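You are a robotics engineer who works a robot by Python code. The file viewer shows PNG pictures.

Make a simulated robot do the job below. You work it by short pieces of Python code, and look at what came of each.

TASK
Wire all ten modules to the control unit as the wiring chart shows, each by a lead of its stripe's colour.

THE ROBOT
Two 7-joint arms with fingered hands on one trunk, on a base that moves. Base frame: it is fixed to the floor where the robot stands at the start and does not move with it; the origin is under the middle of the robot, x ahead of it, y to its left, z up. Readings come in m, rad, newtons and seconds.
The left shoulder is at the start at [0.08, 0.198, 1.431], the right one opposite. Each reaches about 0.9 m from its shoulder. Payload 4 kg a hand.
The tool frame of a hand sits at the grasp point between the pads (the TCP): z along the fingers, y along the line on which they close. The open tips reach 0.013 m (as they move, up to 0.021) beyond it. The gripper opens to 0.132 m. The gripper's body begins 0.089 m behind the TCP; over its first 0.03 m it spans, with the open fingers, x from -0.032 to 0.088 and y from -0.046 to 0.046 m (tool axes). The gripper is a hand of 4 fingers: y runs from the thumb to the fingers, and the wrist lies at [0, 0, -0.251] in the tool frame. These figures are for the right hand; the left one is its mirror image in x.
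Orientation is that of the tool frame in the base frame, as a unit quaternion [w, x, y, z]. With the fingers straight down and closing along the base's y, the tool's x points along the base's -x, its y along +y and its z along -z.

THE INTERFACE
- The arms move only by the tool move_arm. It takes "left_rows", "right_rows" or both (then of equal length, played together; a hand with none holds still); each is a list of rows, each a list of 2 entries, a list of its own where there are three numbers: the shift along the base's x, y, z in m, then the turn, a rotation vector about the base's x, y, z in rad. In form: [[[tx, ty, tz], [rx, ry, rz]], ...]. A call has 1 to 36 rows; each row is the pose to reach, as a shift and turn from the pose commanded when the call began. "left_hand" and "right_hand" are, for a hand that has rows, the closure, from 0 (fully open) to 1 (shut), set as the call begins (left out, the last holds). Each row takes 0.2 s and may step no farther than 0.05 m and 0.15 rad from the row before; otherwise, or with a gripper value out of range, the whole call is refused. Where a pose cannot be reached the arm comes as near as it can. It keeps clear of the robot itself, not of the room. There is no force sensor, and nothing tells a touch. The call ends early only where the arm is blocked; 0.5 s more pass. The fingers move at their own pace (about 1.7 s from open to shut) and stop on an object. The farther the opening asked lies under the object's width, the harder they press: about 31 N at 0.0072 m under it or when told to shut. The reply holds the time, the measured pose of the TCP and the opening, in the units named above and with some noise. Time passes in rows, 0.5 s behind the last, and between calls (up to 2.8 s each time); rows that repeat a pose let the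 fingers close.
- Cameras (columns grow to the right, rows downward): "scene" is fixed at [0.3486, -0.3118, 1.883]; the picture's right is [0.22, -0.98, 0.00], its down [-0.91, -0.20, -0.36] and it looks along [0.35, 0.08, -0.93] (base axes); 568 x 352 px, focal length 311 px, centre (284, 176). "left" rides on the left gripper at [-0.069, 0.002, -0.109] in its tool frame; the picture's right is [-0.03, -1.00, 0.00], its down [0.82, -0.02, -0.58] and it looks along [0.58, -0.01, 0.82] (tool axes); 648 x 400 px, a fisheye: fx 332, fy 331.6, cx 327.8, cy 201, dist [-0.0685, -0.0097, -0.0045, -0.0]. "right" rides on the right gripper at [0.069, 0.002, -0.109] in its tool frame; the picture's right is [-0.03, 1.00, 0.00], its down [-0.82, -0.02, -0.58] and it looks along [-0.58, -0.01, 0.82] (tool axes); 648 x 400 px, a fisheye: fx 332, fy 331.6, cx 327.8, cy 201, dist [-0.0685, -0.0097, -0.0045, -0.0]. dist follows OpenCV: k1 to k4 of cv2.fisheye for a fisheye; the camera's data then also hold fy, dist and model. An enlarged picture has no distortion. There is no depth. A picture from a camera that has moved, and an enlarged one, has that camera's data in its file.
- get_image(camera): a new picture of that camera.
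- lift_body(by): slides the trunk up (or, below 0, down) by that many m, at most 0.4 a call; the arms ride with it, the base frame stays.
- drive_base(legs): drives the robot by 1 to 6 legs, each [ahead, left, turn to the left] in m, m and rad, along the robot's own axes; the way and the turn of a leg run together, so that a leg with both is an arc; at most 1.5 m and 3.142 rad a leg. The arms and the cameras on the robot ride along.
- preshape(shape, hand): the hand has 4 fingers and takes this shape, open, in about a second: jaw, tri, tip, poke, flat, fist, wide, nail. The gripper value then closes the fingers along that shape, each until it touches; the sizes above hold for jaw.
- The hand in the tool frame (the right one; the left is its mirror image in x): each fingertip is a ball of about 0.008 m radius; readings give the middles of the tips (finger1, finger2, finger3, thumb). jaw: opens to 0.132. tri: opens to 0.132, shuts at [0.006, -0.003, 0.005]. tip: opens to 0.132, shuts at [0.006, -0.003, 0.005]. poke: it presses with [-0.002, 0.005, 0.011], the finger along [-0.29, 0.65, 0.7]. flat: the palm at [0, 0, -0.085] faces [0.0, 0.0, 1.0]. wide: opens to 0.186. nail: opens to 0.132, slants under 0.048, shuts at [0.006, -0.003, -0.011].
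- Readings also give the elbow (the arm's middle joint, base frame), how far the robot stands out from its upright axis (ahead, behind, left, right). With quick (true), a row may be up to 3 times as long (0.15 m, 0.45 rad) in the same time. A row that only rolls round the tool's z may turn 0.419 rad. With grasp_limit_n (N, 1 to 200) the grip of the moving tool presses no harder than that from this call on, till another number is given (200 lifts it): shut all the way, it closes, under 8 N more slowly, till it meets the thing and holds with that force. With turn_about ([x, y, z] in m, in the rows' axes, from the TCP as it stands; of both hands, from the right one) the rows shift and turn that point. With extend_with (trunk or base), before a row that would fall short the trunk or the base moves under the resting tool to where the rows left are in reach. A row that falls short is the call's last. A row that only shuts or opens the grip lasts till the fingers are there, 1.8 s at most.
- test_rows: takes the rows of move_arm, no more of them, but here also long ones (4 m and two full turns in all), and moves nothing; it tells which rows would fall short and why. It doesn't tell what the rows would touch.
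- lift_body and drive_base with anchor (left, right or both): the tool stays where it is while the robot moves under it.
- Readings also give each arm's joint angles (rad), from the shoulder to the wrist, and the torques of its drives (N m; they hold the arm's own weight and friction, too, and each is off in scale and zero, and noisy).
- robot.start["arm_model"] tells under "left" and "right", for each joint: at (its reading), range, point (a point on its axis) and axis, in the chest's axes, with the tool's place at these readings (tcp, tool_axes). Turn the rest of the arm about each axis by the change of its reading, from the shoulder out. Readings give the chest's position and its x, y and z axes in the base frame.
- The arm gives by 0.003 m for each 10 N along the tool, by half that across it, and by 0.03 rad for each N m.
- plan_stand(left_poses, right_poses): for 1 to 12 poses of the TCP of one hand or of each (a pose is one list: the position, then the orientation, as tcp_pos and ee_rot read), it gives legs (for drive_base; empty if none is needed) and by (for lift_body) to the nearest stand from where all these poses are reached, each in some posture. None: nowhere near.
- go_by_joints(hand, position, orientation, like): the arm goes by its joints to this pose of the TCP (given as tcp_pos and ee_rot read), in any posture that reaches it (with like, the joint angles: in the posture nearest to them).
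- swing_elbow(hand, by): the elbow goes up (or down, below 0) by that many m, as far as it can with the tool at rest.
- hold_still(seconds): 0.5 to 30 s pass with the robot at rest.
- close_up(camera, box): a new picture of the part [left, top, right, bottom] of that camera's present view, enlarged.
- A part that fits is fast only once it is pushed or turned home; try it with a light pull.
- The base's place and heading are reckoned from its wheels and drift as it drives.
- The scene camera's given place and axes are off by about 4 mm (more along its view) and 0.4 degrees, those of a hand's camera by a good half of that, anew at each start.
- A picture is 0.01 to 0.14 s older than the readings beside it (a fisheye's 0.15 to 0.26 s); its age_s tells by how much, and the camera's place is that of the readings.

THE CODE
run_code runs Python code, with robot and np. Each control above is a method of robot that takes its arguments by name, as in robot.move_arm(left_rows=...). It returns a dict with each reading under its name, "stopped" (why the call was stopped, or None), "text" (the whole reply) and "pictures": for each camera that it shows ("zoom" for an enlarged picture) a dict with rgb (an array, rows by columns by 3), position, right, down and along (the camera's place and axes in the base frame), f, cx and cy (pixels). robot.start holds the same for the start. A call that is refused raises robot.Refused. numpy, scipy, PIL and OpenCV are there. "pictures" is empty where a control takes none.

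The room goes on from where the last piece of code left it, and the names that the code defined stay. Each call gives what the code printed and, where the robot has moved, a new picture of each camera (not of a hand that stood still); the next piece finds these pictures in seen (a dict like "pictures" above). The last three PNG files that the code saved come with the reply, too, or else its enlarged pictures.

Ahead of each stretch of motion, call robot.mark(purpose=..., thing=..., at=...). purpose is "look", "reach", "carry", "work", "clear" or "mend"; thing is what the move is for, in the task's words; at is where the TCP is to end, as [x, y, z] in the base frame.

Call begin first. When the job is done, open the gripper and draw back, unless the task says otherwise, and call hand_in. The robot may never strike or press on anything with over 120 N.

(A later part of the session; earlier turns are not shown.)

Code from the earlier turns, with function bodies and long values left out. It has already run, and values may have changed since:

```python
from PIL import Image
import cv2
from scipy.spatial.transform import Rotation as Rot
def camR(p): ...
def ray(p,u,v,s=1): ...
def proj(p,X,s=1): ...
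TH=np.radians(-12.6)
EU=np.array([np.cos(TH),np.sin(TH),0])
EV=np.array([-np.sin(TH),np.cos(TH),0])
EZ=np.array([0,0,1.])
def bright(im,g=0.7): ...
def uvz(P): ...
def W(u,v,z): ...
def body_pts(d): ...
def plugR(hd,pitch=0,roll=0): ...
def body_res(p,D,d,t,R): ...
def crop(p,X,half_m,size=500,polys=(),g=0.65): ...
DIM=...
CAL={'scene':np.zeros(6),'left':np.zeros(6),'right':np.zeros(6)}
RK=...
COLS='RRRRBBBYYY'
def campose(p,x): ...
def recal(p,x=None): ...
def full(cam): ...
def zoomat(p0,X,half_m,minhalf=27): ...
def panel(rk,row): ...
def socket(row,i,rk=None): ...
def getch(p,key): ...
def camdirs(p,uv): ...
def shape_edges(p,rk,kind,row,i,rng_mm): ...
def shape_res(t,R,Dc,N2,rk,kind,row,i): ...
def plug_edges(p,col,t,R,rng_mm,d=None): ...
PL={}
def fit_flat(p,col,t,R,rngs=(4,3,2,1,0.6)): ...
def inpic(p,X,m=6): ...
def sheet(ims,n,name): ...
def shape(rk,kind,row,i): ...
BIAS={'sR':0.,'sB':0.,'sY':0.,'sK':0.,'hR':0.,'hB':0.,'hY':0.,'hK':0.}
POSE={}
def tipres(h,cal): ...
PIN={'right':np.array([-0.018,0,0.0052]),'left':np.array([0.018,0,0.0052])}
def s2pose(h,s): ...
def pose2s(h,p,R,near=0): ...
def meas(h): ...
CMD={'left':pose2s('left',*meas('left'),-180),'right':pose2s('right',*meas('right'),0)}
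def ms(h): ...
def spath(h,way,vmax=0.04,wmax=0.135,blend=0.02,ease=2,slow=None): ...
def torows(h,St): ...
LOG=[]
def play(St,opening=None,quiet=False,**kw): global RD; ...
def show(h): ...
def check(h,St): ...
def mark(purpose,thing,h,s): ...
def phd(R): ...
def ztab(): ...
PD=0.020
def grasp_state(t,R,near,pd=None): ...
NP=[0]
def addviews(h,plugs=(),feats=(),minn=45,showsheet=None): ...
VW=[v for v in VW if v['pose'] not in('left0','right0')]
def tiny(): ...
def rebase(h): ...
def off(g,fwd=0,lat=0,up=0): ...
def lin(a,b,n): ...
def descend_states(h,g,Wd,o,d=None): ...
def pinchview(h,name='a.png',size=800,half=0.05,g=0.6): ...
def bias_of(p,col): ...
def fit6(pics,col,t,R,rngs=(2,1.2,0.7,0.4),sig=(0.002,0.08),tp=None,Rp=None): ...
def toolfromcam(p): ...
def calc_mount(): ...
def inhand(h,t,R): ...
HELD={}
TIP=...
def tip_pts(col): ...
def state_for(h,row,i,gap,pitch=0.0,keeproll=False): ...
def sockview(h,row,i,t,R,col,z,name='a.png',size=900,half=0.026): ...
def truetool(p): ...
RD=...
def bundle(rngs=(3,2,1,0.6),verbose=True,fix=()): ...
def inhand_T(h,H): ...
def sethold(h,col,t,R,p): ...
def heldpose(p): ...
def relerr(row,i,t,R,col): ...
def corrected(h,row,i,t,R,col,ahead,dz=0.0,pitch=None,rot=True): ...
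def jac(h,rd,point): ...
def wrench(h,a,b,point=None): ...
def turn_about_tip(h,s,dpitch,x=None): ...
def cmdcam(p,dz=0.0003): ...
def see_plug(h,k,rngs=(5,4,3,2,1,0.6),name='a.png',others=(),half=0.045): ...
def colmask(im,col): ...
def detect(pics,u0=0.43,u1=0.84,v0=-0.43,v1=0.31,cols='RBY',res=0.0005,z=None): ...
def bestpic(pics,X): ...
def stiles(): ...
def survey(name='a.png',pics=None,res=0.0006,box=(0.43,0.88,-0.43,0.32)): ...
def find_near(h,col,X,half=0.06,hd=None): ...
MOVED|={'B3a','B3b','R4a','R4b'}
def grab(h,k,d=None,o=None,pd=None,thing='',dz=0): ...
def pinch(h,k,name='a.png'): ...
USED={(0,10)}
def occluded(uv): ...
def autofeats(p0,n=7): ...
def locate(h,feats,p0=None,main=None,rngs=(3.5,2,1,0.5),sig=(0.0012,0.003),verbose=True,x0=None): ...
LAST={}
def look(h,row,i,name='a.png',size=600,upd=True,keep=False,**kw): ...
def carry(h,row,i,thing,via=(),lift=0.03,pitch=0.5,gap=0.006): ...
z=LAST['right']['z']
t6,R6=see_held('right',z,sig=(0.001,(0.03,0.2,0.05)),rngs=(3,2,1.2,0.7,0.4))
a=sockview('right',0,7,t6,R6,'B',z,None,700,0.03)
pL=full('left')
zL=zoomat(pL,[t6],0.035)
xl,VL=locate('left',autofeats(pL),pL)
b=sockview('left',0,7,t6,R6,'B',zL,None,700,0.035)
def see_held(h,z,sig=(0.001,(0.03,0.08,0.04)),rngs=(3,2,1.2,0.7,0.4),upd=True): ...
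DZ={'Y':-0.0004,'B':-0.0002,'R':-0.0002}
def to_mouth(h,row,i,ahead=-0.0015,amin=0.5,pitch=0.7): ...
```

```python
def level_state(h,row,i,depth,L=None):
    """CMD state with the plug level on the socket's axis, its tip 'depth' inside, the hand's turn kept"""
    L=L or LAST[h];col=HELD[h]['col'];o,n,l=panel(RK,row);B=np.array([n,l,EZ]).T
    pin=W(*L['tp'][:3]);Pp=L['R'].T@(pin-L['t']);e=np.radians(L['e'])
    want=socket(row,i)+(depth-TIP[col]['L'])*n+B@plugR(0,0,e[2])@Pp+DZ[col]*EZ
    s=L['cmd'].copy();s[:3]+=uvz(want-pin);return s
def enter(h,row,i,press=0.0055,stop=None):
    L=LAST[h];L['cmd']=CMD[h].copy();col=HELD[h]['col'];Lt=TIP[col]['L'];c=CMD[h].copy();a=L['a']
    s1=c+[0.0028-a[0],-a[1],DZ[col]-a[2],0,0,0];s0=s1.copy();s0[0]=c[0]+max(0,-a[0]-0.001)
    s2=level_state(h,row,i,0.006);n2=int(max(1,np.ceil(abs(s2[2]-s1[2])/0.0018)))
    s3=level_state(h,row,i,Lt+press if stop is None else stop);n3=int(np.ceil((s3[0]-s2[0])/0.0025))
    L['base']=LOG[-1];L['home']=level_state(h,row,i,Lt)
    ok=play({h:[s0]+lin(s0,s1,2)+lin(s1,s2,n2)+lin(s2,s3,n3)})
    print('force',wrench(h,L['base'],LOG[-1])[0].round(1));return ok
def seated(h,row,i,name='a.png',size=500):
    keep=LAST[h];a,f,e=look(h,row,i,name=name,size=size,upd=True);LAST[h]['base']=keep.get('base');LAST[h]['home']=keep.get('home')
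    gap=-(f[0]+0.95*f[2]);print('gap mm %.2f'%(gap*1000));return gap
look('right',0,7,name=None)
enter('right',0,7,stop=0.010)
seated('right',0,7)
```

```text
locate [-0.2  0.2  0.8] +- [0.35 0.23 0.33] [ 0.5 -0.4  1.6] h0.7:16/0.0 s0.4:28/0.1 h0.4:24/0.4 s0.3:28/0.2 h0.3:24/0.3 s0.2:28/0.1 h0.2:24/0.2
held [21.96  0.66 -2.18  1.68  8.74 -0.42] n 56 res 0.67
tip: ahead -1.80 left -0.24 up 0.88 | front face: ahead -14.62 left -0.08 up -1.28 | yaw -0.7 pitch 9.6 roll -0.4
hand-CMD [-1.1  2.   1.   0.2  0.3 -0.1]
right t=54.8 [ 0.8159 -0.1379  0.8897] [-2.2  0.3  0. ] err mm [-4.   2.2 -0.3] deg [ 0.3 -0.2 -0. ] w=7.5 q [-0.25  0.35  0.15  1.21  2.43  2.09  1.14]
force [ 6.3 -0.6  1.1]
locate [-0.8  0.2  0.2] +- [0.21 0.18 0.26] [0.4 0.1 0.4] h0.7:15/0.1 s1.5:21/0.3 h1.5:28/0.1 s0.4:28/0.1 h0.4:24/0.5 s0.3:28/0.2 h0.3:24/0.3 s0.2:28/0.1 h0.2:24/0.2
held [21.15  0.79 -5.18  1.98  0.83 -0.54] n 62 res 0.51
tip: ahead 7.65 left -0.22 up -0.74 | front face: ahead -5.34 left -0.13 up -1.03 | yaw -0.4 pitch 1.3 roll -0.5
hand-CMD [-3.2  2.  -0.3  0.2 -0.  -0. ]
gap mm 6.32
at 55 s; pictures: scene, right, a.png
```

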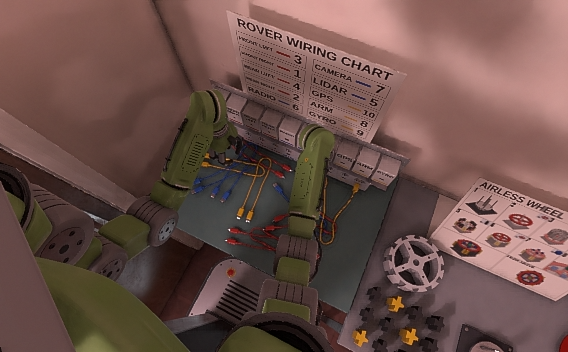

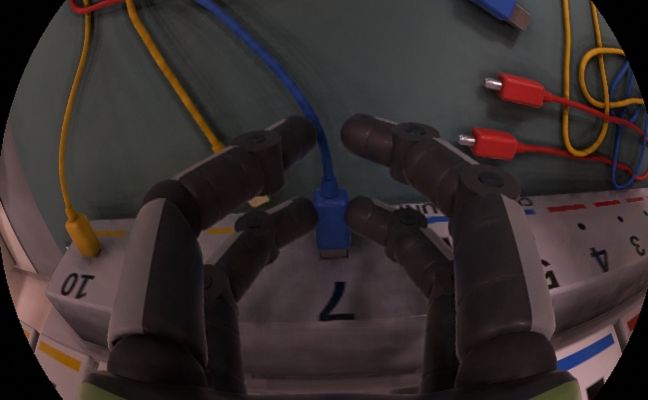

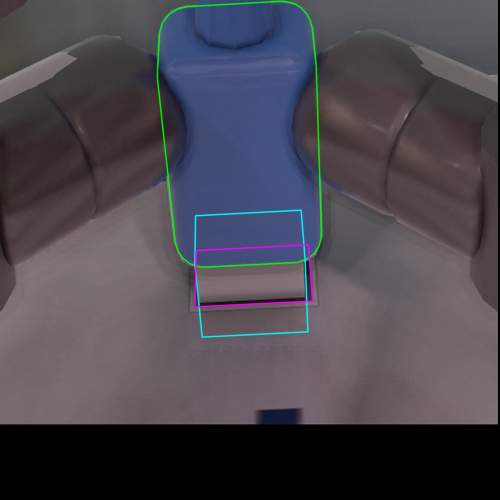

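```python
def pull_test(h,row,i,back=0.0021):
    """from the pressed state: back off to a pull of about 4 N and see that the plug stays"""
    L=LAST[h];lag=CMD[h][0]-L['tp'][0]+OFFU[h];u0=L['tp'][0];base=L['base']
    s=CMD[h]+[-(lag+back),0,0,0,0,0];play({h:lin(CMD[h],s,3)},quiet=True);F_=wrench(h,base,LOG[-1])[0]
    g=seated(h,row,i,name='b.png');print('pull force',F_.round(1),'hand moved mm %.1f'%((LAST[h]['tp'][0]-u0)*1000));return g
OFFU={'right':-0.0007,'left':0.0}
s=CMD['right']+[0.0105,0,0.0004,0,3,0]
play({'right':lin(CMD['right'],s,5)});print('force',wrench('right',LAST['right']['base'],LOG[-1])[0].round(1))
g=seated('right',0,7)
if g<0.0009: pull_test('right',0,7)
```

```text
right t=56.2 [ 0.823  -0.1384  0.8897] [-2.5  2.9  0. ] err mm [-7.3  1.6 -0.7] deg [ 0.  -0.6 -0. ] w=7.5 q [-0.25  0.34  0.14  1.22  2.45  2.03  1.18]
force [13.5 -1.5 -0.7]
locate [-0.5 -0.2  1.2] +- [0.36 0.33 0.3 ] [-0.2  1.4  1.2] s1.5:25/0.5 h1.5:28/0.0 s0.4:28/0.1 h0.4:24/0.5 s0.3:28/0.2 h0.3:24/0.2 s0.2:28/0.2
held [20.36  0.72 -6.21  2.04 -2.73 -0.39] n 62 res 0.45
tip: ahead 13.56 left -0.41 up -1.42 | front face: ahead 0.56 left -0.32 up -1.42 | yaw -0.4 pitch -0.0 roll -0.5
hand-CMD [-7.3  1.9 -0.9  0.1 -0.8 -0. ]
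gap mm 0.79
locate [0.1 1.  0.6] +- [0.36 0.3  0.29] [ 0.2 -0.8 -0.6] s1.5:22/0.3 h1.5:28/0.1 s0.4:28/0.1 h0.4:24/0.4 s0.3:28/0.2 h0.3:24/0.2 s0.2:28/0.0 h0.2:20/0.2
held [20.73  0.9  -6.64  2.18 -4.63 -0.59] n 61 res 0.41
tip: ahead 13.21 left -0.33 up -1.27 | front face: ahead 0.22 left -0.27 up -0.97 | yaw -0.2 pitch -1.3 roll -0.7
hand-CMD [ 0.6  1.8 -0.2  0.1 -0.2 -0. ]
gap mm 0.71
pull force [-1.1 -2.   4.2] hand moved mm -0.8
at 57 s; pictures: scene, right, a.png, b.png
```

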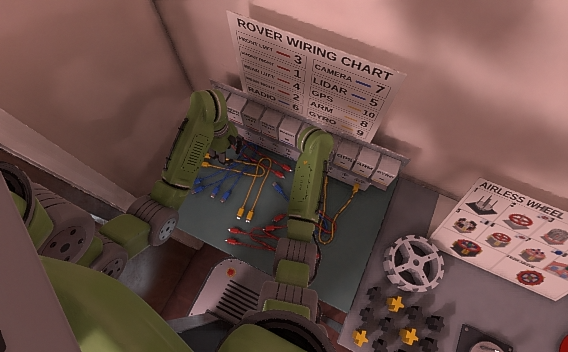

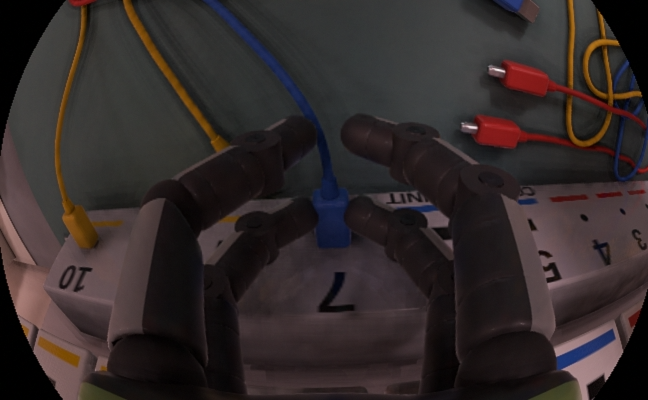

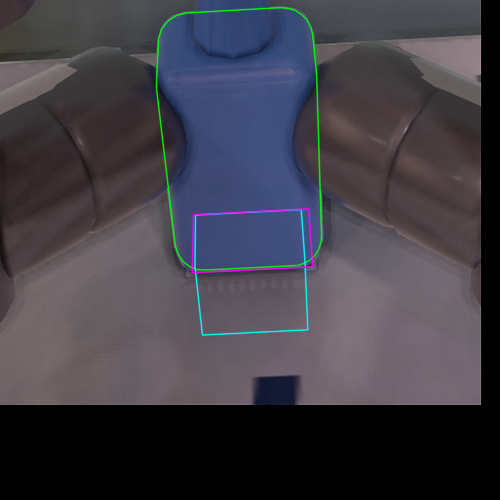

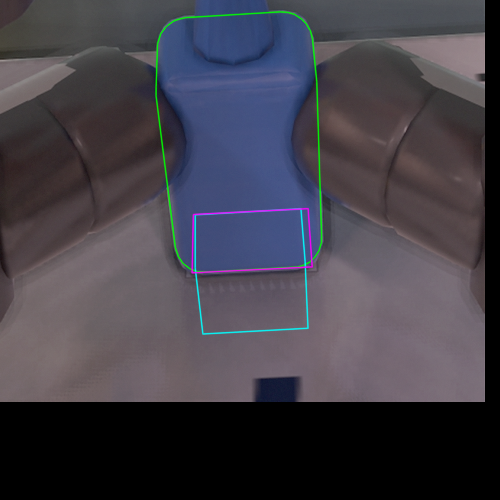

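```python
USED.add((0,7));WIRE={'Y3':[(0,10)],'B3':[(0,7)]}
def release_states(h,way,**kw):
    c=CMD[h];return np.r_[[c,c],spath(h,[c+[-0.001,0,0.008,0,0,0],c+[-0.022,0,0.04,0,0,0]]+list(way),**kw)]
def delay(h,St,n): return np.r_[np.repeat([CMD[h]],n,0),St]
gR=grasp_state(*PL['R1b'],-100)
StR=release_states('right',[[0.66,-0.36,0.98,70,2.5,0]])
StL=spath('left',[off(gR,-0.03,0,0.075)+[-0.006,0,0,0,0,0],off(gR,0,0,0.04)]);print(len(StR),len(StL),check('left',StL)[:30],check('right',StR)[:30])
mark('reach','red lead, plug for port 2','left',gR)
play({'right':StR,'left':delay('left',StL,5)},{'right':0.0215})
t,R,n,z=see_plug('left','R1b');PL['R1b']=(t,R)
def check_seat(h,row,i,col,p0=None,x=None):
    p0=p0 or full(h)
    if x is None: x,V=locate(h,autofeats(p0),p0)
    t=socket(row,i);R=plugR(TH+RK['yaw']);z=zoomat(p0,t-0.012*EU,0.03)
    if z is None: return None
    recal(z,CAL[h]+x);t6,R6,n,e,sd=fit6([z],col,t,R,(2,1.2,0.7,0.4),((0.002,0.002,0.0005),0.03))
    print('seat',row,i,'face (ahead,left,up) mm',np.round(uvz(t6-t)*1000,2),'ypr',np.round(Rot.from_matrix(R.T@R6).as_euler('ZYX',degrees=True),1),'n',n,'sd',np.round(sd[:3]*1000,2))
    return crop(z,t-0.012*EU,0.03,500,[(t+body_pts(DIM[col])@R.T,(0,255,0),True)])
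ims=[check_seat('left',0,7,'B'),check_seat('right',0,7,'B'),check_seat('right',0,10,'Y')];sheet([i for i in ims if i is not None],3,'b.png')
```

```text
14 6 every row is in reach
left fin every row is in reach
right fi
right t=61.3 [ 0.6585 -0.3598  0.9804] [70.   2.6 -0.1] err mm [-1.5  0.2  0.4] deg [-0.   0.1 -0.1] w=20.9 q [ 0.4  -0.42  0.92  1.48  2.11  2.62 -1.11]
left t=61.3 [ 0.7726 -0.0248  0.89  ] [-94.5   2.2   0.1] err mm [-0.5  0.8 -0.6] deg [-0.1 -0.3  0.1] w=20.9 q [-0.3   0.23  0.27  1.22  2.45  2.12 -0.49]
R1b left moved mm [-1.6 -0.5  0. ] hd -94.1 n 80 res 0.09
  free fit: d mm [0.1 1.2 0.8] ypr [-0.2  5.3 -0.3] 88 0.3
locate [ 2.1 -2.8  0.2] +- [0.4  0.15 0.5 ] [ 0.2 -3.5 -0.3] s0.4:28/0.2 h0.4:24/0.5 s0.9:28/0.4 h0.9:28/0.3
seat 0 7 face (ahead,left,up) mm [-0.96 -0.48 -0.03] ypr [-0.2  0.1  0.2] n 59 sd [0.1  0.75 0.42]
locate [-0.5  0.5  0.5] +- [0.87 0.63 0.84] [2.9 0.3 0.5] s0.7:20/0.1 s0.6:17/0.2 h0.6:28/0.2 s0.5:28/0.2 h0.5:28/0.1 s0.4:24/0.2 h0.4:24/0.2
seat 0 7 face (ahead,left,up) mm [-0.71  0.32 -0.42] ypr [ 1.3  0.4 -1.2] n 81 sd [0.57 0.53 0.42]
locate [-0.5  0.5  0.5] +- [0.87 0.63 0.84] [2.9 0.2 0.5] s0.7:20/0.1 s0.6:17/0.2 h0.6:28/0.2 s0.5:28/0.2 h0.5:28/0.1 s0.4:24/0.2 h0.4:24/0.2
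seat 0 10 face (ahead,left,up) mm [-0.25  0.25 -0.19] ypr [-0.2  0.3 -0.2] n 39 sd [0.52 0.27 0.45]
at 61 s; pictures: scene, right, left, a.png, b.png
```

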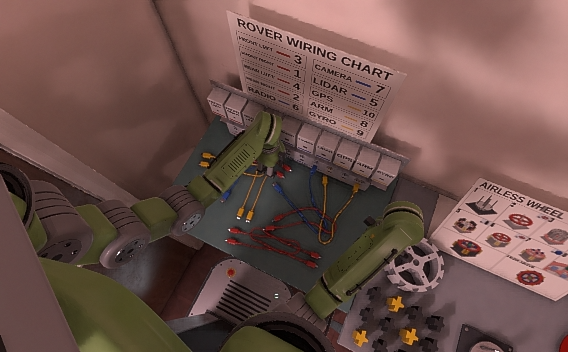

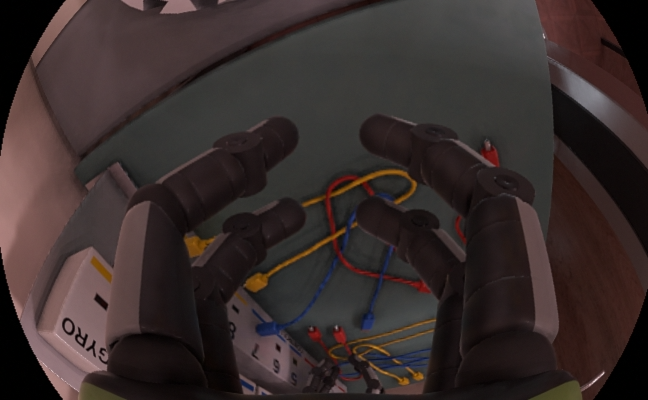

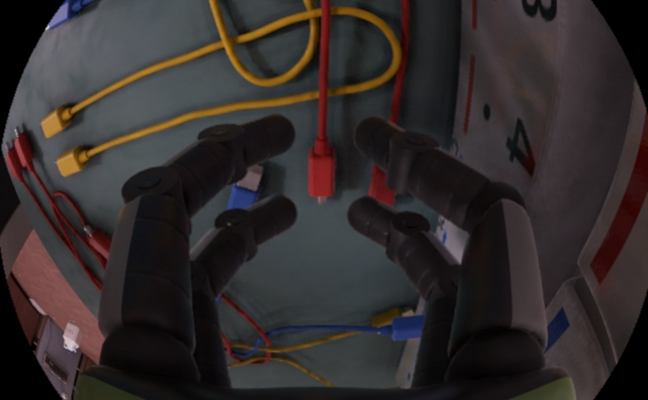

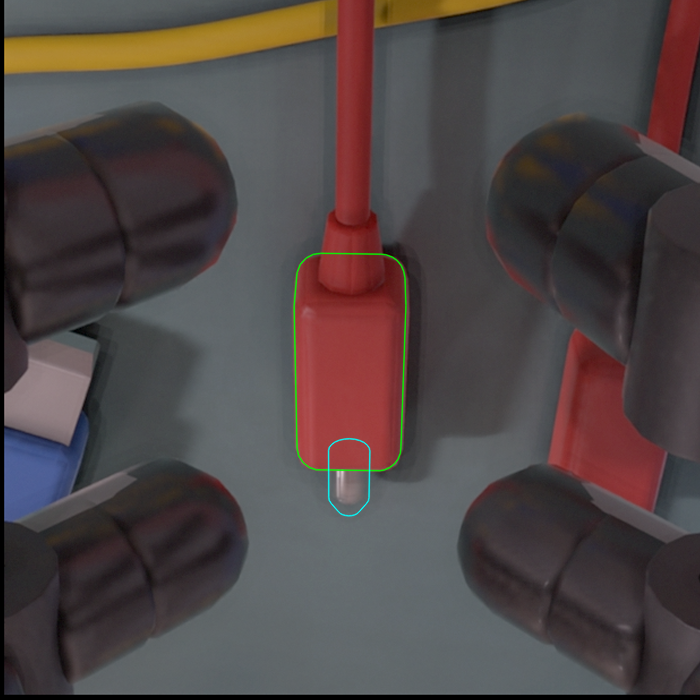

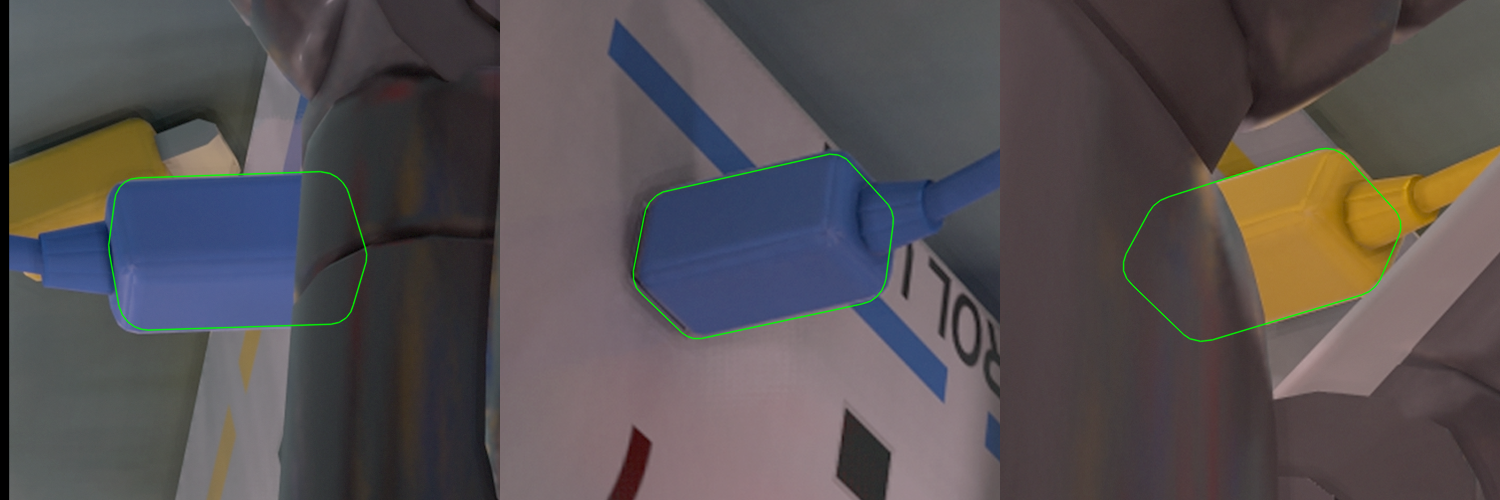

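```python
def tip_pts(col):
    d=TIP[col]
    if col=='R':
        a=np.linspace(0,2*np.pi,24,endpoint=False);C=np.c_[np.cos(a),np.sin(a)]
        return np.vstack([np.c_[np.full(24,x),C*r_] for x,r_ in((0,0.0028),(0.0072,0.0028),(0.0084,0.002),(0.009,0.001))])
    C=np.array([[1,1],[1,-1],[-1,-1],[-1,1.]])
    return np.vstack([np.c_[np.full(len(C),x),C*[w,hh]] for x,w,hh in((0,d['w']/2,d['h']/2),(d['L']-d['cl'],d['w']/2,d['h']/2),(d['L'],d['w']/2-d['cy'],d['h']/2-d['cz']))])
TIP['R']['L']=0.009
def keepviews(h):
    p0=full(h);x,V=locate(h,autofeats(p0,9),p0);NP[0]+=1;pid='%s%d'%(h,NP[0]);POSE[pid]=x.copy()
    for v in V:
        if len(v['D'])>=22: VW.append(dict(p=v['p'],feat=v['f'],pose=pid))
keepviews('left');keepviews('right');bundle()
t,R,n,z=see_plug('left','R1b',name=None);PL['R1b']=(t,R)
g=grab('left','R1b',0.0365,pd=0.0195,thing='red lead, plug for port 2');show('left')
t,R,n,z=see_plug('left','R1b',name='b.png',half=0.04);PL['R1b']=(t,R);e=(t-PD*R[:,0]-W(*CMD['left'][:3]))@R;print('plug from pinch',e*1000)
```

```text
locate [ 2.1 -2.8  0.2] +- [0.4  0.15 0.5 ] [ 0.2 -3.5 -0.3] s0.4:28/0.2 h0.4:24/0.5 s0.9:28/0.3 h0.9:28/0.3
locate [-0.5  0.5  0.5] +- [0.87 0.63 0.84] [2.9 0.3 0.5] s0.7:20/0.1 s0.6:17/0.2 h0.6:28/0.2 s0.5:28/0.2 h0.5:28/0.1 s0.4:24/0.2 h0.4:24/0.2
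scene [ 3.71 -5.39  3.18 -1.78 -9.19 -3.5 ] +- [2.5  3.41 0.93 3.1  2.27 1.85]
left [ 1.08 -0.3   2.11  1.1   2.87  2.75] +- [0.39 0.36 0.71 1.62 1.93 1.93]
right [-0.97 -0.72  3.21 -0.89 -0.35  0.07] +- [0.41 0.35 0.49 1.6  1.58 1.67]
u=842.36(0.53) v=-59.56(0.51) yaw=2.96(1.91) zl=885.22(0.62) zu=990.16(0.73) du=0.06(0.32) dv=-0.02(0.25) pl=52.01(0.03) pu=64.00(0.04) swl=39.03(0.07) shl=4.95(0.06) sdl=19.91(0.05) swu=46.17(0.33) shu=6.66(0.31) sdu=22.75(0.37) rd=6.46(0.09) bw=12.95(0.15) bh=8.92(0.10) yw=13.24(0.06) yh=5.65(0.05) zp=846.36(0.64) hoff=0.35(0.04)
{'R': {'L': 27.57, 'W': 13.76, 'H': 13.07, 'r': 3.04}, 'B': {'L': 27.93, 'W': 15.84, 'H': 12.98, 'r': 3.11}, 'Y': {'L': 28.11, 'W': 15.95, 'H': 13.21, 'r': 3.28}} {'sR': 0.5, 'sB': 0.21, 'sY': 0.35, 'sK': 0.24, 'hR': -0.04, 'hB': 0.0, 'hY': 0.09, 'hK': 0.1}
median res 0.28 bad []
R1b left moved mm [-0.8 -1.2  0. ] hd -94.0 n 83 res 0.08
  free fit: d mm [0.1 1.2 0.8] ypr [-0.2  6.  -0.4] 88 0.28
left t=62.7 [ 0.7703 -0.0267  0.8537] [-93.9   2.5   0. ] err mm [0.1 0.3 3.6] deg [ 0.1 -0.   0. ] w=21.6 q [-0.3   0.27  0.19  1.15  2.55  1.94 -0.39]
R1b left moved mm [0.2 2.7 0. ] hd -93.9 n 71 res 0.08
  free fit: d mm [-0.2 -2.1 -2.5] ypr [ 0.1  3.2 -1.2] 80 0.4
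plug from pinch [-3.2317  1.215  -3.5   ]
at 63 s; pictures: scene, left, b.png
```

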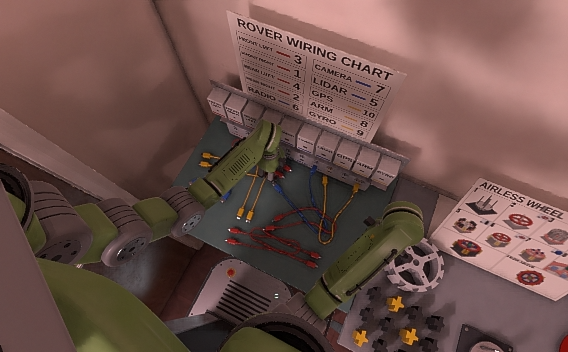

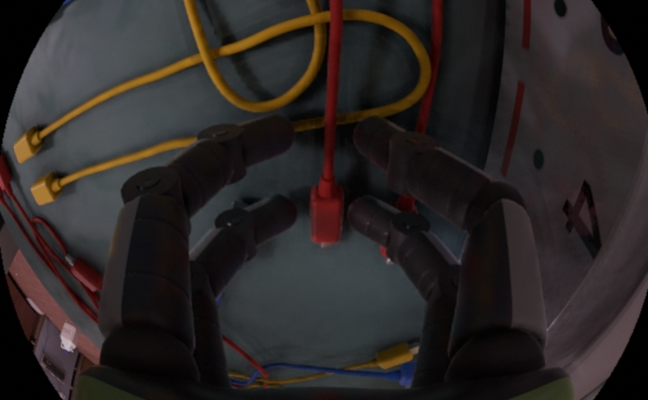

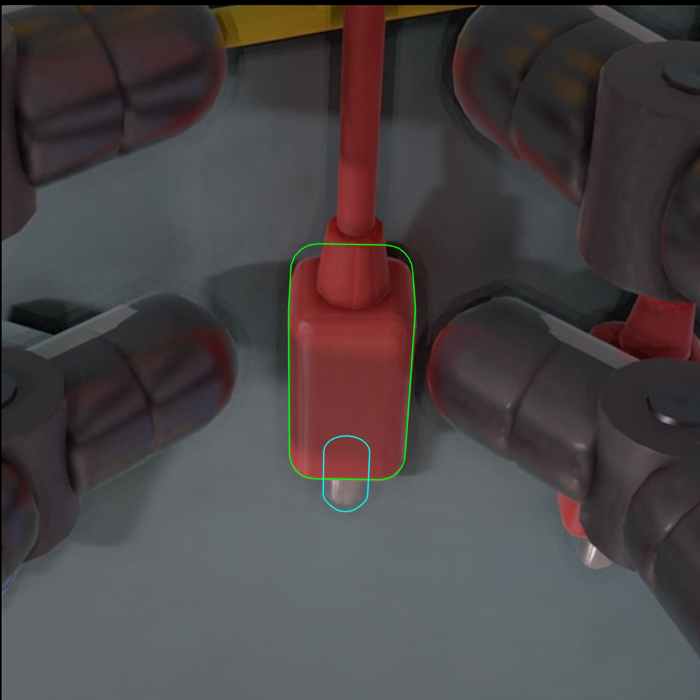

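```python
print(RD['left_fingertips'],RD['left_joint torques'],LOG[-2]['left_joint torques'],LOG[-2]['left_fingertips'])
print(wrench('left',LOG[-2],LOG[-1]))
p0=full('left');print(pose2s('left',*toolfromcam(p0)),CMD['left'])
x,V=locate('left',autofeats(p0),p0,sig=(0.003,0.003))
z=pinchview('left','a.png',900,0.06)
z=zoomat(full('right'),[W(*CMD['left'][:3])+[0,0,0.01]],0.06);Image.fromarray(bright(z['rgb'],0.55)).resize((900,900),Image.LANCZOS).save('b.png')
```

```text
[[-0.0185, 0.0179, 0.0043], [0.0183, 0.0183, 0.0052], [0.0182, -0.0176, 0.0047], [-0.0172, -0.019, 0.005]] [-0.4, 11.29, 9.01, 3.53, -0.08, -0.34, 0.13] [0.18, 12.52, 11.61, 4.84, -0.27, 0.08, 0.04] [[-0.0185, 0.0179, 0.0043], [0.0183, 0.0183, 0.0052], [0.0182, -0.0176, 0.0047], [-0.0172, -0.019, 0.005]]
(array([ 2.7228, -2.5585, -7.8957]), array([ 0.2244,  1.1194, -1.9312,  0.904 ,  0.0084,  0.2088,  0.7675]))
[  0.7693  -0.0261   0.8518 -93.8518   2.462    0.1889] [  0.7702  -0.0269   0.8501 -94.0063   2.5      0.    ]
locate [ 1.5 -0.4  1.8] +- [0.31 0.31 0.27] [ 0.5 -0.1 -0.7] s0.3:28/0.2 h0.3:24/0.3 s0.4:28/0.1 h0.4:24/0.3
at 63 s; pictures: a.png, b.png
```

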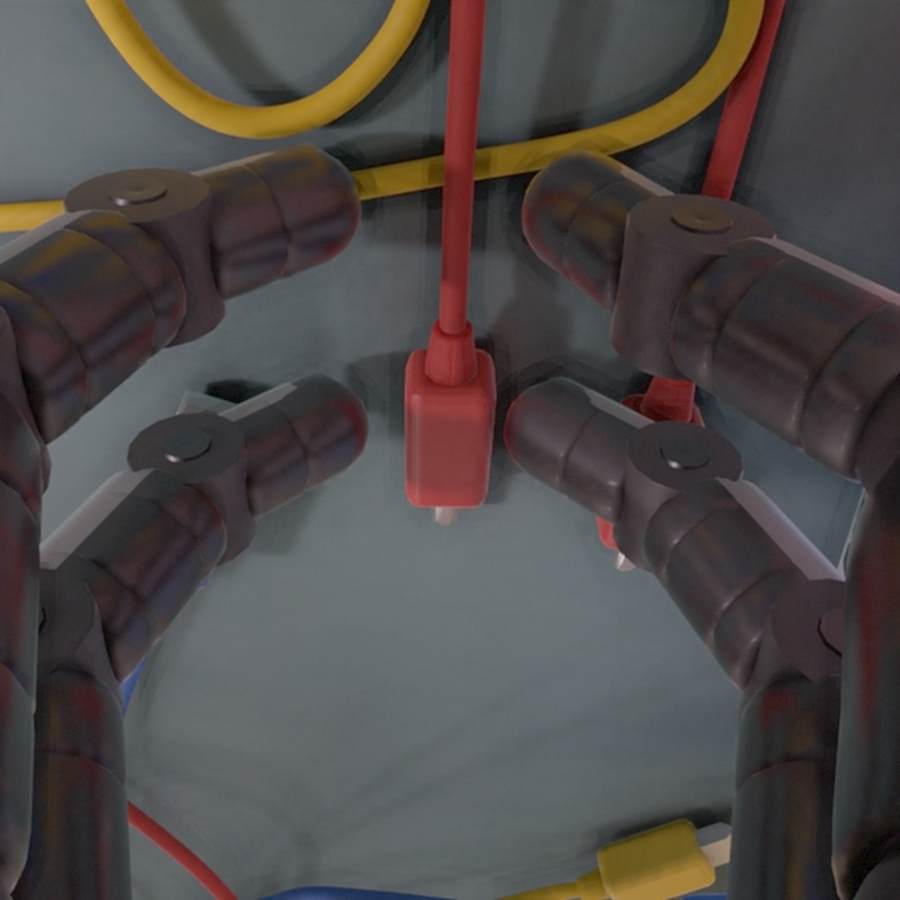

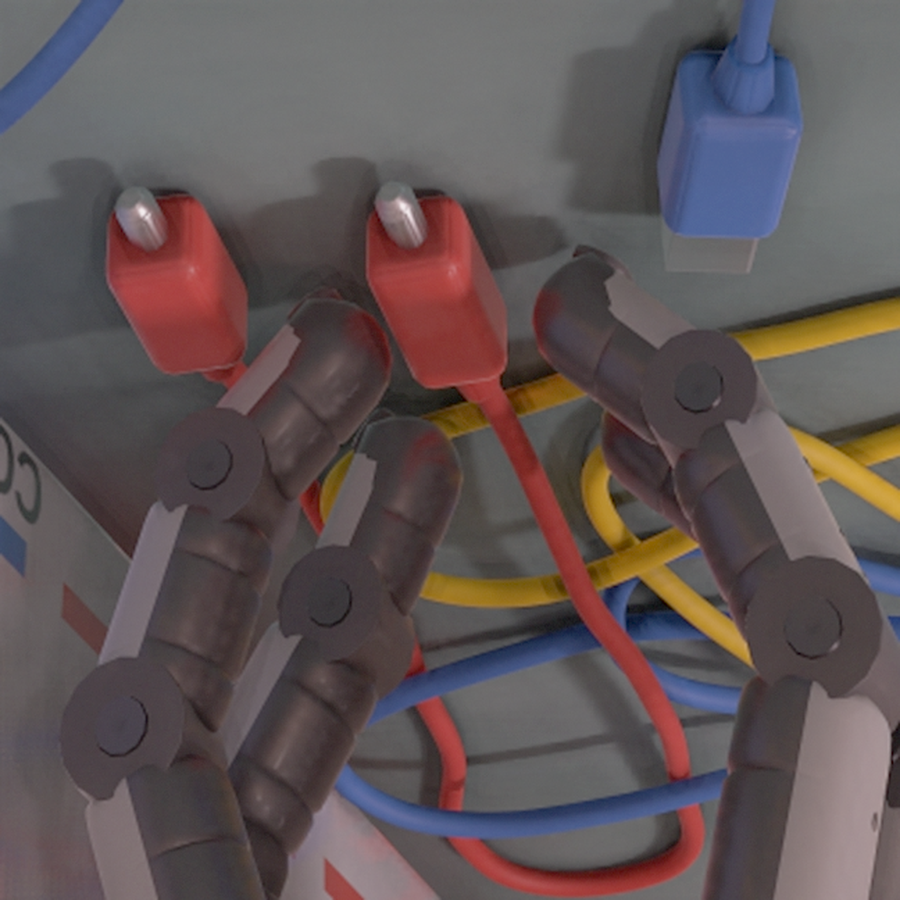

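```python
s=off(CMD['left'],0.002,0.001,0);s[4]=-1.5
play({'left':lin(CMD['left'],s,3)});print(wrench('left',LOG[-3],LOG[-1])[0])
def place_cam(h,p):
    return p
p0=full('left');x,V=locate('left',autofeats(p0),p0,sig=(0.003,0.003));print('true',pose2s('left',*truetool(V[0]['p'])),'table',ztab())
t,R=PL['R1b'];z=zoomat(p0,t-0.014*R[:,0],0.04);recal(z,CAL['left']+x);t2,R2,n,e=fit_flat(z,'R',t,R,(4,3,2,1,0.6));sethold('left','R',t2,R2,z);print(inhand_T('left',HELD['left']),n,e)
Image.fromarray(crop(z,t2-0.016*R2[:,0],0.04,600,[(t2+body_pts(DIM['R'])@R2.T,(0,255,0),True),(t2+tip_pts('R')@R2.T,(0,255,255),True)])).save('a.png')
```

```text
left t=63.5 [ 0.7701 -0.0285  0.8521] [-94.   -1.7   0.2] err mm [-1.   0.5  1.9] deg [ 0.  -0.2  0.2] w=21.4 q [-0.35  0.29  0.19  1.13  2.47  1.96 -0.36]
[ 0.8179 -1.8334 -3.5601]
locate [ 0.7  1.6 -0.4] +- [0.52 0.38 0.52] [-1.3  0.6  0.7] s0.4:28/0.7 h0.4:24/0.5
true [  0.7716  -0.0277   0.8508 -94.0231  -1.8016   0.2457] table 0.8401147041793052
[17.88  0.37 -3.61  0.35  1.8  -0.26] 77 0.050626821777919814
at 64 s; pictures: scene, left, a.png
```

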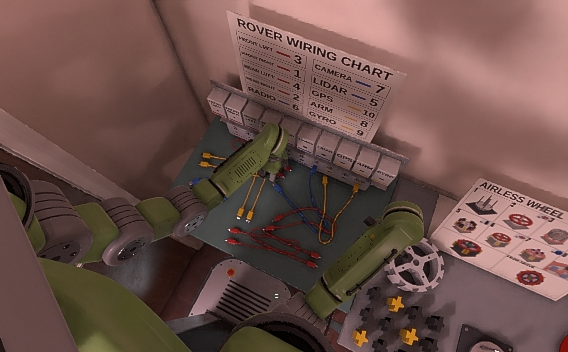

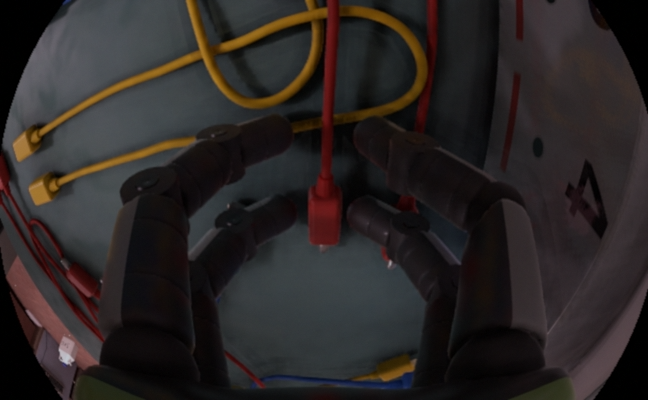

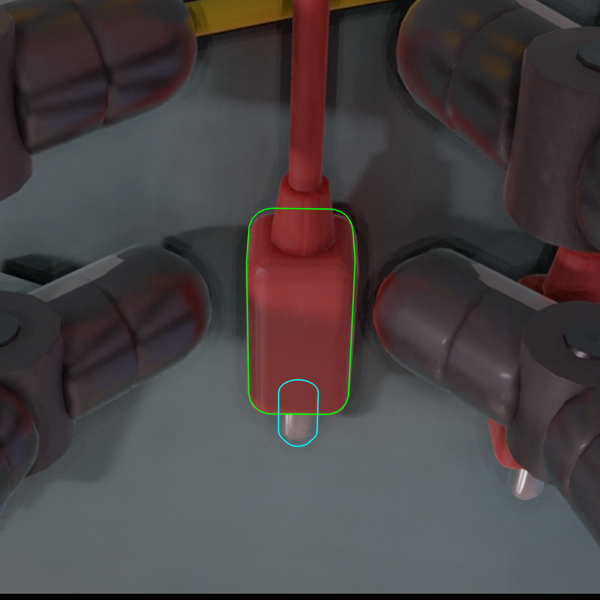

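```python
pf=full('left');pt,Rt=truetool(pf)
for nm,uv,xp in(('DIP',(410,222),0.010),('PIP',(462,280),0.006),('rear DIP',(219,133),-0.026),('rear PIP',(147,183),-0.030)):
    o,d=ray(pf,*uv);ol=Rt.T@(o-pt);dl=Rt.T@d;print(nm,np.round((ol+dl*(xp-ol[0])/dl[0])*1000,1))
def pinch(h,k,name='a.png',dz=0.0,rows=3):
    col=k[0];s=CMD[h]+[0,0,dz,0,0,0];play({h:[s]*rows},{h:DIM[col]['W']-0.0075});print(RD[h+'_fingertips'])
    t,R=PL[k];p0=full(h);zr=0.5*(pose2s(h,*toolfromcam(p0))[2]+ms(h)[2])-CMD[h][2];zr=0.5*zr+0.0003 if zr<0.002 else zr
    z=cmdcam(zoomat(cmdcam(p0,zr),t-0.012*R[:,0],0.034),zr)
    t2,R2,n,e=fit_flat(z,col,np.r_[t[:2],ztab()+0.0065],R,(4,3,2,1,0.6));sethold(h,col,t2,R2,z);print('flat',inhand_T(h,HELD[h]),n)
    t6,R6=see_held(h,z,sig=(0.0007,(0.02,0.03,0.03)),rngs=(1.5,0.7,0.4))
    if name: Image.fromarray(crop(z,t2-0.012*R2[:,0],0.034,600,[(t6+body_pts(DIM[col])@R6.T,(0,255,0),True),(t6+tip_pts(col)@R6.T,(0,255,255),True)])).save(name)
    MOVED.add(k)
pinch('left','R1b',dz=-0.0005)
```

```text
DIP [ 10.  -33.1  -9.8]
PIP [  6.  -43.4 -44.1]
rear DIP [-26.   35.6  -9.7]
rear PIP [-30.   43.6 -47.1]
left t=65.3 [ 0.771  -0.0282  0.8498] [-94.   -1.7   0.2] err mm [-0.   0.8  0.2] deg [ 0.  -0.2  0.2] w=8.6 q [-0.35  0.28  0.18  1.13  2.48  1.95 -0.36]
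[[-0.0176, 0.0046, 0.0017], [0.0177, 0.012, 0.005], [0.0172, -0.0119, 0.0048], [-0.0176, -0.0091, 0.0027]]
flat [17.43 -0.86 -2.52  0.29  1.8  -0.33] 63
held [17.38 -0.9  -2.56  0.14  1.43 -0.36] n 49 res 0.92
at 66 s; pictures: scene, left, a.png
```

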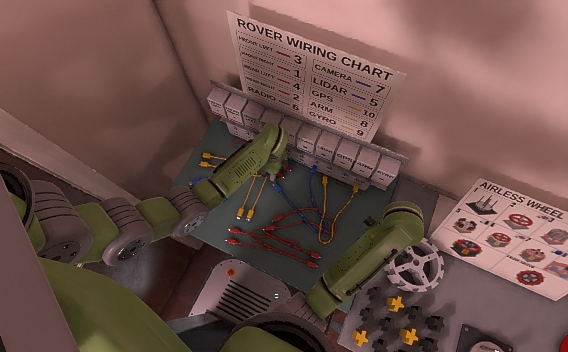

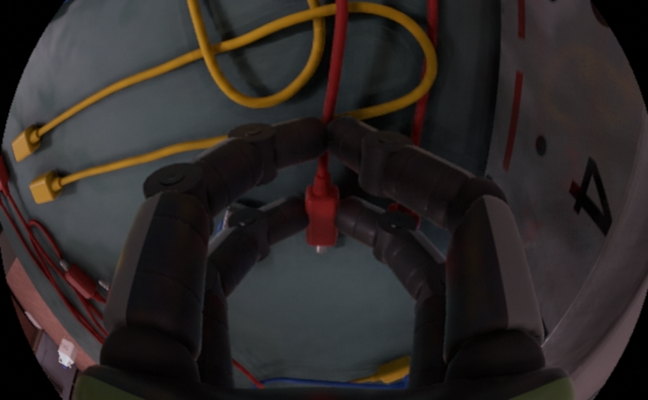

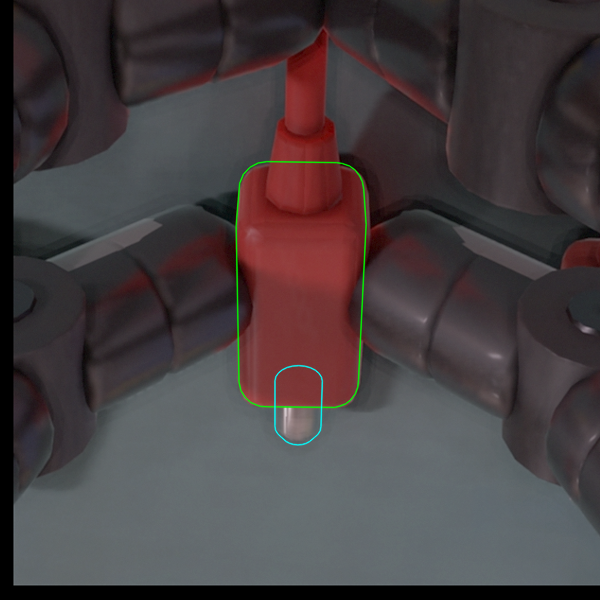

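```python
# hand as balls in the pinch axes (ahead, left, up, radius)
def handballs(o=0.02):
    B=[]
    for x in(0,-0.036):
        for s in(1,-1):
            y=o/2+0.0084;B+=[(x,s*y,0,0.0085),(x,s*(y+0.0075),0.0075,0.0085),(x,s*(y+0.015),0.015,0.0095),(x,s*(y+0.02),0.033,0.011),(x,s*0.044,0.05,0.0125),(x,s*0.038,0.072,0.013),(x,s*0.031,0.098,0.015),(x,s*0.02,0.125,0.017)]
    B+=[(-0.018,0,0.15,0.04),(-0.018,0,0.19,0.045),(-0.09,0,0.118,0.024)]
    return np.array(B)
HB=handballs()
def clearance(h,St,skip=()):
    best=(9,'')
    for k,s in enumerate(np.atleast_2d(St)):
        P=(W(*s[:3])+HB[:,:3]@plugR(TH+np.radians(s[3]),np.radians(s[4]),np.radians(s[5])).T)@np.array([EU,EV,EZ]).T
        boxes=[('rack',(RK['u'],0.93),(-0.39,0.27),(0.84,1.05)),('wall',(0.895,1.0),(-0.5,0.4),(0.84,1.5)),('door',(0,1.0),(0.355,0.5),(0,2))]
        for f in USED:
            if f in skip: continue
            c=uvz(socket(*f));boxes.append((f,(c[0]-0.038,c[0]),(c[1]-0.008,c[1]+0.008),(c[2]-0.0065,c[2]+0.0065)))
        for nm,*b in boxes:
            b=np.array(b);d=np.linalg.norm(np.maximum(np.maximum(b[:,0]-P,P-b[:,1]),0),axis=1)-HB[:,3]
            if d.min()<best[0]: best=(round(float(d.min()),4),nm,k,int(d.argmin()))
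    return best
def carry(h,row,i,thing,via=(),lift=0.03,alpha=1.5,gap=0.007,liftv=(0,0)):
    col=HELD[h]['col'];ih=inhand_T(h,HELD[h]);s=state_for(h,row,i,TIP[col]['L']+gap,alpha+ih[4]);c=CMD[h]
    if col=='R': s[5]=0
    s[:3]-=OFF[h]
    way=[c+[liftv[0],liftv[1],lift,0,0,0]]+[np.array(v,float) for v in via]+[s+[-0.022,0,0.004,0,0,0],s]
    St=spath(h,way,vmax=0.03,wmax=0.135,blend=0.015,slow=(0.006,0.003));tx=check(h,St);cl=clearance(h,St);print('rows',len(St),'clearance',cl)
    if 'every row' not in tx or cl[0]<0.002: print(tx);return False
    mark('carry',thing,h,s);return play({h:St})
OFF={'right':np.array([-0.0006,0.0014,0.0007]),'left':np.array([0.0005,0,0])}
def fit6(pics,col,t,R,rngs=(2,1.2,0.7,0.4),sig=(0.002,0.08),tp=None,Rp=None,c=(-0.014,0,0)):
    tp=t.copy() if tp is None else tp;Rp=R.copy() if Rp is None else Rp;d=DIM[col];c=np.array(c)
    x=np.r_[t+R@c-(tp+Rp@c),Rot.from_matrix(Rp.T@R).as_rotvec()]
    def un(x):
        R=Rp@Rot.from_rotvec(x[3:]).as_matrix();return tp+Rp@c+x[:3]-R@c,R
    sg=np.r_[np.broadcast_to(sig[0],3),np.broadcast_to(sig[1],3)];A=np.diag(1/sg**2)
    for rng in rngs:
        t,R=un(x);Ds=[plug_edges(p,col,t,R,rng)@camR(p).T for p in pics]
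        if sum(len(D) for D in Ds)<8: return t,R,0,9.,sg
        pm=[np.linalg.norm(t-p['position'])/min(p['f'],2000) for p in pics]
        def rr(x):
            t,R=un(x);return np.concatenate([(body_res(p,D,d,t,R)-bias_of(p,col)*m)/np.hypot(0.6*m,0.00004) for p,D,m in zip(pics,Ds,pm) if len(D)])
        for it in range(4):
            r0=rr(x);J=np.array([(rr(x+1e-6*e)-r0)/1e-6 for e in np.eye(6)]).T
            w=0.15/(1+(r0/max(1.2,rng*4))**2)**2;A=J.T@(J*w[:,None])+np.diag(1/sg**2);x=x+np.linalg.solve(A,-J.T@(w*r0)-x/sg**2)
    t,R=un(x);r0=rr(x);return t,R,int((np.abs(r0)<2).sum()),float(np.median(np.abs(r0))),np.sqrt(np.diag(np.linalg.inv(A)))
def see_held(h,z,sig=(0.0007,(0.03,0.1,0.04)),rngs=(3,2,1.2,0.7,0.4),upd=True):
    t,R=heldpose(z);H=HELD[h];col=H['col'];c=H['R'].T@(PIN[h]-H['t']);best=None
    for dp in((0,) if rngs[0]<2.5 else (0,-0.12,0.08)):
        R1=R@Rot.from_rotvec([0,dp,0]).as_matrix();o=fit6([z],col,t+R@c-R1@c,R1,rngs,sig,tp=t,Rp=R,c=c)
        if best is None or o[2]>best[2]+2: best=o
    t6,R6,n,e,sd=best
    sethold(h,col,t6,R6,z);print('held',inhand_T(h,HELD[h]),'n',n,'res %.2f'%e);HELD[h]['n']=n
    if not upd: HELD[h]=H
    return t6,R6
if carry('left',0,2,'red lead, plug to port 2',via=[[0.76,0.05,0.893,-55,1,0]],liftv=(-0.004,0.003)): look('left',0,2,keep=True)
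```

```text
rows 17 clearance (0.014, 'rack', 0, 20)
left t=72.2 [0.8054 0.124  0.8868] [-0.1  1.3  0.1] err mm [-2.5  0.7 -0.5] deg [-0.2 -0.2  0.1] w=5.9 q [-0.04  0.22  0.2   1.32  2.41  2.13  0.87]
locate [ 0.4 -0.7  1.4] +- [0.4  0.33 0.39] [-0.5 -0.2  1.1] h0.2:24/0.3 s0.5:28/0.3 h0.5:28/0.3 s0.6:28/0.2 h0.6:28/0.3 s0.7:27/0.4
held [16.96 -0.35 -3.94  0.6  -3.23 -0.67] n 57 res 0.60
tip: ahead -9.45 left 1.53 up -2.30 | front face: ahead -18.45 left 1.50 up -1.99 | yaw 0.2 pitch -2.0 roll -0.5
hand-CMD [-1.5  1.  -0.5 -0.3 -0.3  0.1]
at 73 s; pictures: scene, left, a.png
```

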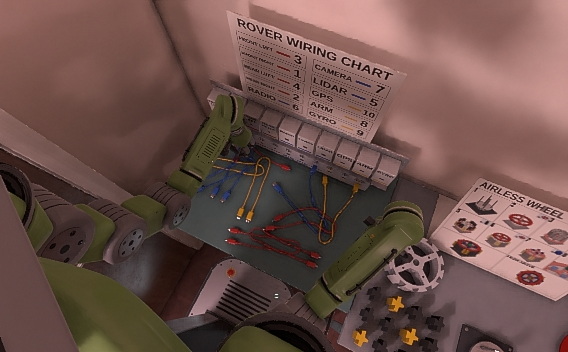

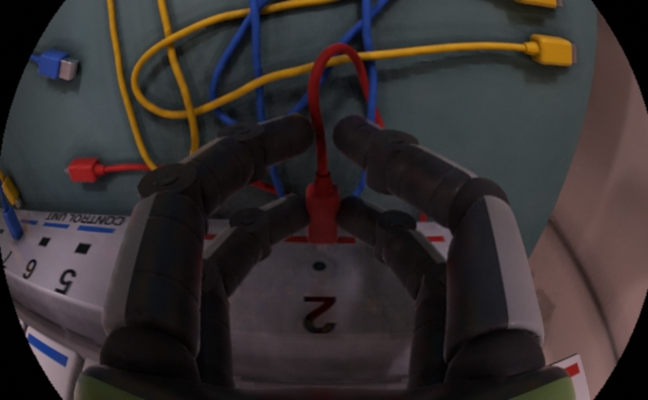

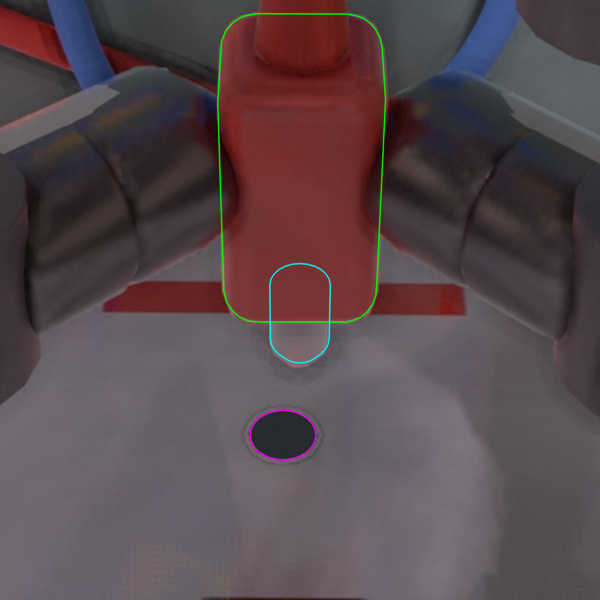

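```python
TIP['R']['L']=0.0095
def enter(h,row,i,press=0.0065,stop=None,alpha=3.5):
    L=LAST[h];L['cmd']=CMD[h].copy();col=HELD[h]['col'];Lt=TIP[col]['L'];c=CMD[h].copy();a=L['a']
    s1=c+[0.0028-a[0],-a[1],DZ[col]-a[2],0,0,0];s0=s1.copy();s0[0]=c[0]+max(0,-a[0]-0.001)
    s2=level_state(h,row,i,0.006);n2=int(max(1,np.ceil(abs(s2[2]-s1[2])/0.0018)))
    s3=level_state(h,row,i,Lt+press if stop is None else stop);s3[4]=max(s3[4],alpha);s3[2]+=0.0004;n3=int(np.ceil((s3[0]-s2[0])/0.0025))
    L['base']=LOG[-1];L['home']=level_state(h,row,i,Lt)
    ok=play({h:[s0]+lin(s0,s1,2)+lin(s1,s2,n2)+lin(s2,s3,n3)})
    print('force',wrench(h,L['base'],LOG[-1])[0].round(1));return ok
OFFU['left']=-0.001
look('left',0,2,name=None)
mark('work','red lead, plug into port 2','left',CMD['left']+[0.018,0,0,0,0,0])
to_mouth('left',0,2)
a,f,e=look('left',0,2,name='c.png')
if abs(a[1])<0.0012 and abs(a[2])<0.0015 and HELD['left']['n']>40:
    enter('left',0,2,stop=0.008);g=seated('left',0,2)
```

```text
locate [ 0.5 -0.6  1.3] +- [0.4  0.33 0.39] [-0.9 -0.4  0.1] h0.2:24/0.3 s0.5:28/0.3 h0.5:28/0.2 s0.6:28/0.3 h0.6:28/0.1 s0.7:27/0.2
held [16.96 -0.56 -3.74  0.76 -3.46 -0.36] n 54 res 0.67
tip: ahead -9.00 left 1.30 up -2.18 | front face: ahead -18.50 left 1.25 up -1.81 | yaw 0.3 pitch -2.2 roll -0.2
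hand-CMD [-1.6  1.  -0.6 -0.4 -0.2  0.1]
left t=78.0 [0.8151 0.1228 0.8891] [-0.   4.2 -0.1] err mm [-0.1  0.6  1.2] deg [ 0.2 -0.2 -0.1] w=5.9 q [-0.04  0.21  0.19  1.34  2.45  2.06  0.92]
locate [0.4 0.8 0.6] +- [0.39 0.32 0.38] [ 0.6 -0.3  0.6] h0.2:15/0.4 s0.5:28/0.2 h0.5:28/0.1 s0.6:28/0.2 h0.6:28/0.2 s0.7:27/0.3
held [16.82 -0.59 -3.75  0.5  -4.48 -0.31] n 61 res 0.76
tip: ahead -1.46 left 0.51 up 0.30 | front face: ahead -10.96 left 0.48 up 0.38 | yaw 0.2 pitch -0.5 roll -0.3
hand-CMD [-1.4  1.4  0.2  0.1 -0.4  0. ]
left t=79.4 [0.8205 0.1216 0.8867] [-0.   3.9 -0.1] err mm [-4.2 -0.2 -0.9] deg [ 0.2 -0.5 -0.1] w=5.9 q [-0.04  0.25  0.18  1.31  2.46  2.04  0.92]
force [ 8.3 -0.3 -1.9]
locate [-0.1 -0.7  0.2] +- [0.36 0.28 0.36] [ 0.7 -0.2 -0.8] h0.2:15/0.4 s0.5:28/0.2 h0.5:28/0.2 s0.6:28/0.1 h0.6:28/0.1 s0.7:27/0.2
held [16.6  -0.6  -3.34  0.67 -3.05 -0.89] n 53 res 0.60
tip: ahead 3.62 left -0.04 up -0.60 | front face: ahead -5.88 left -0.11 up -0.73 | yaw 0.4 pitch 0.8 roll -0.9
hand-CMD [-5.5  1.2 -1.   0.1 -0.6  0.1]
gap mm 6.57
at 79 s; pictures: scene, left, c.png, a.png
```

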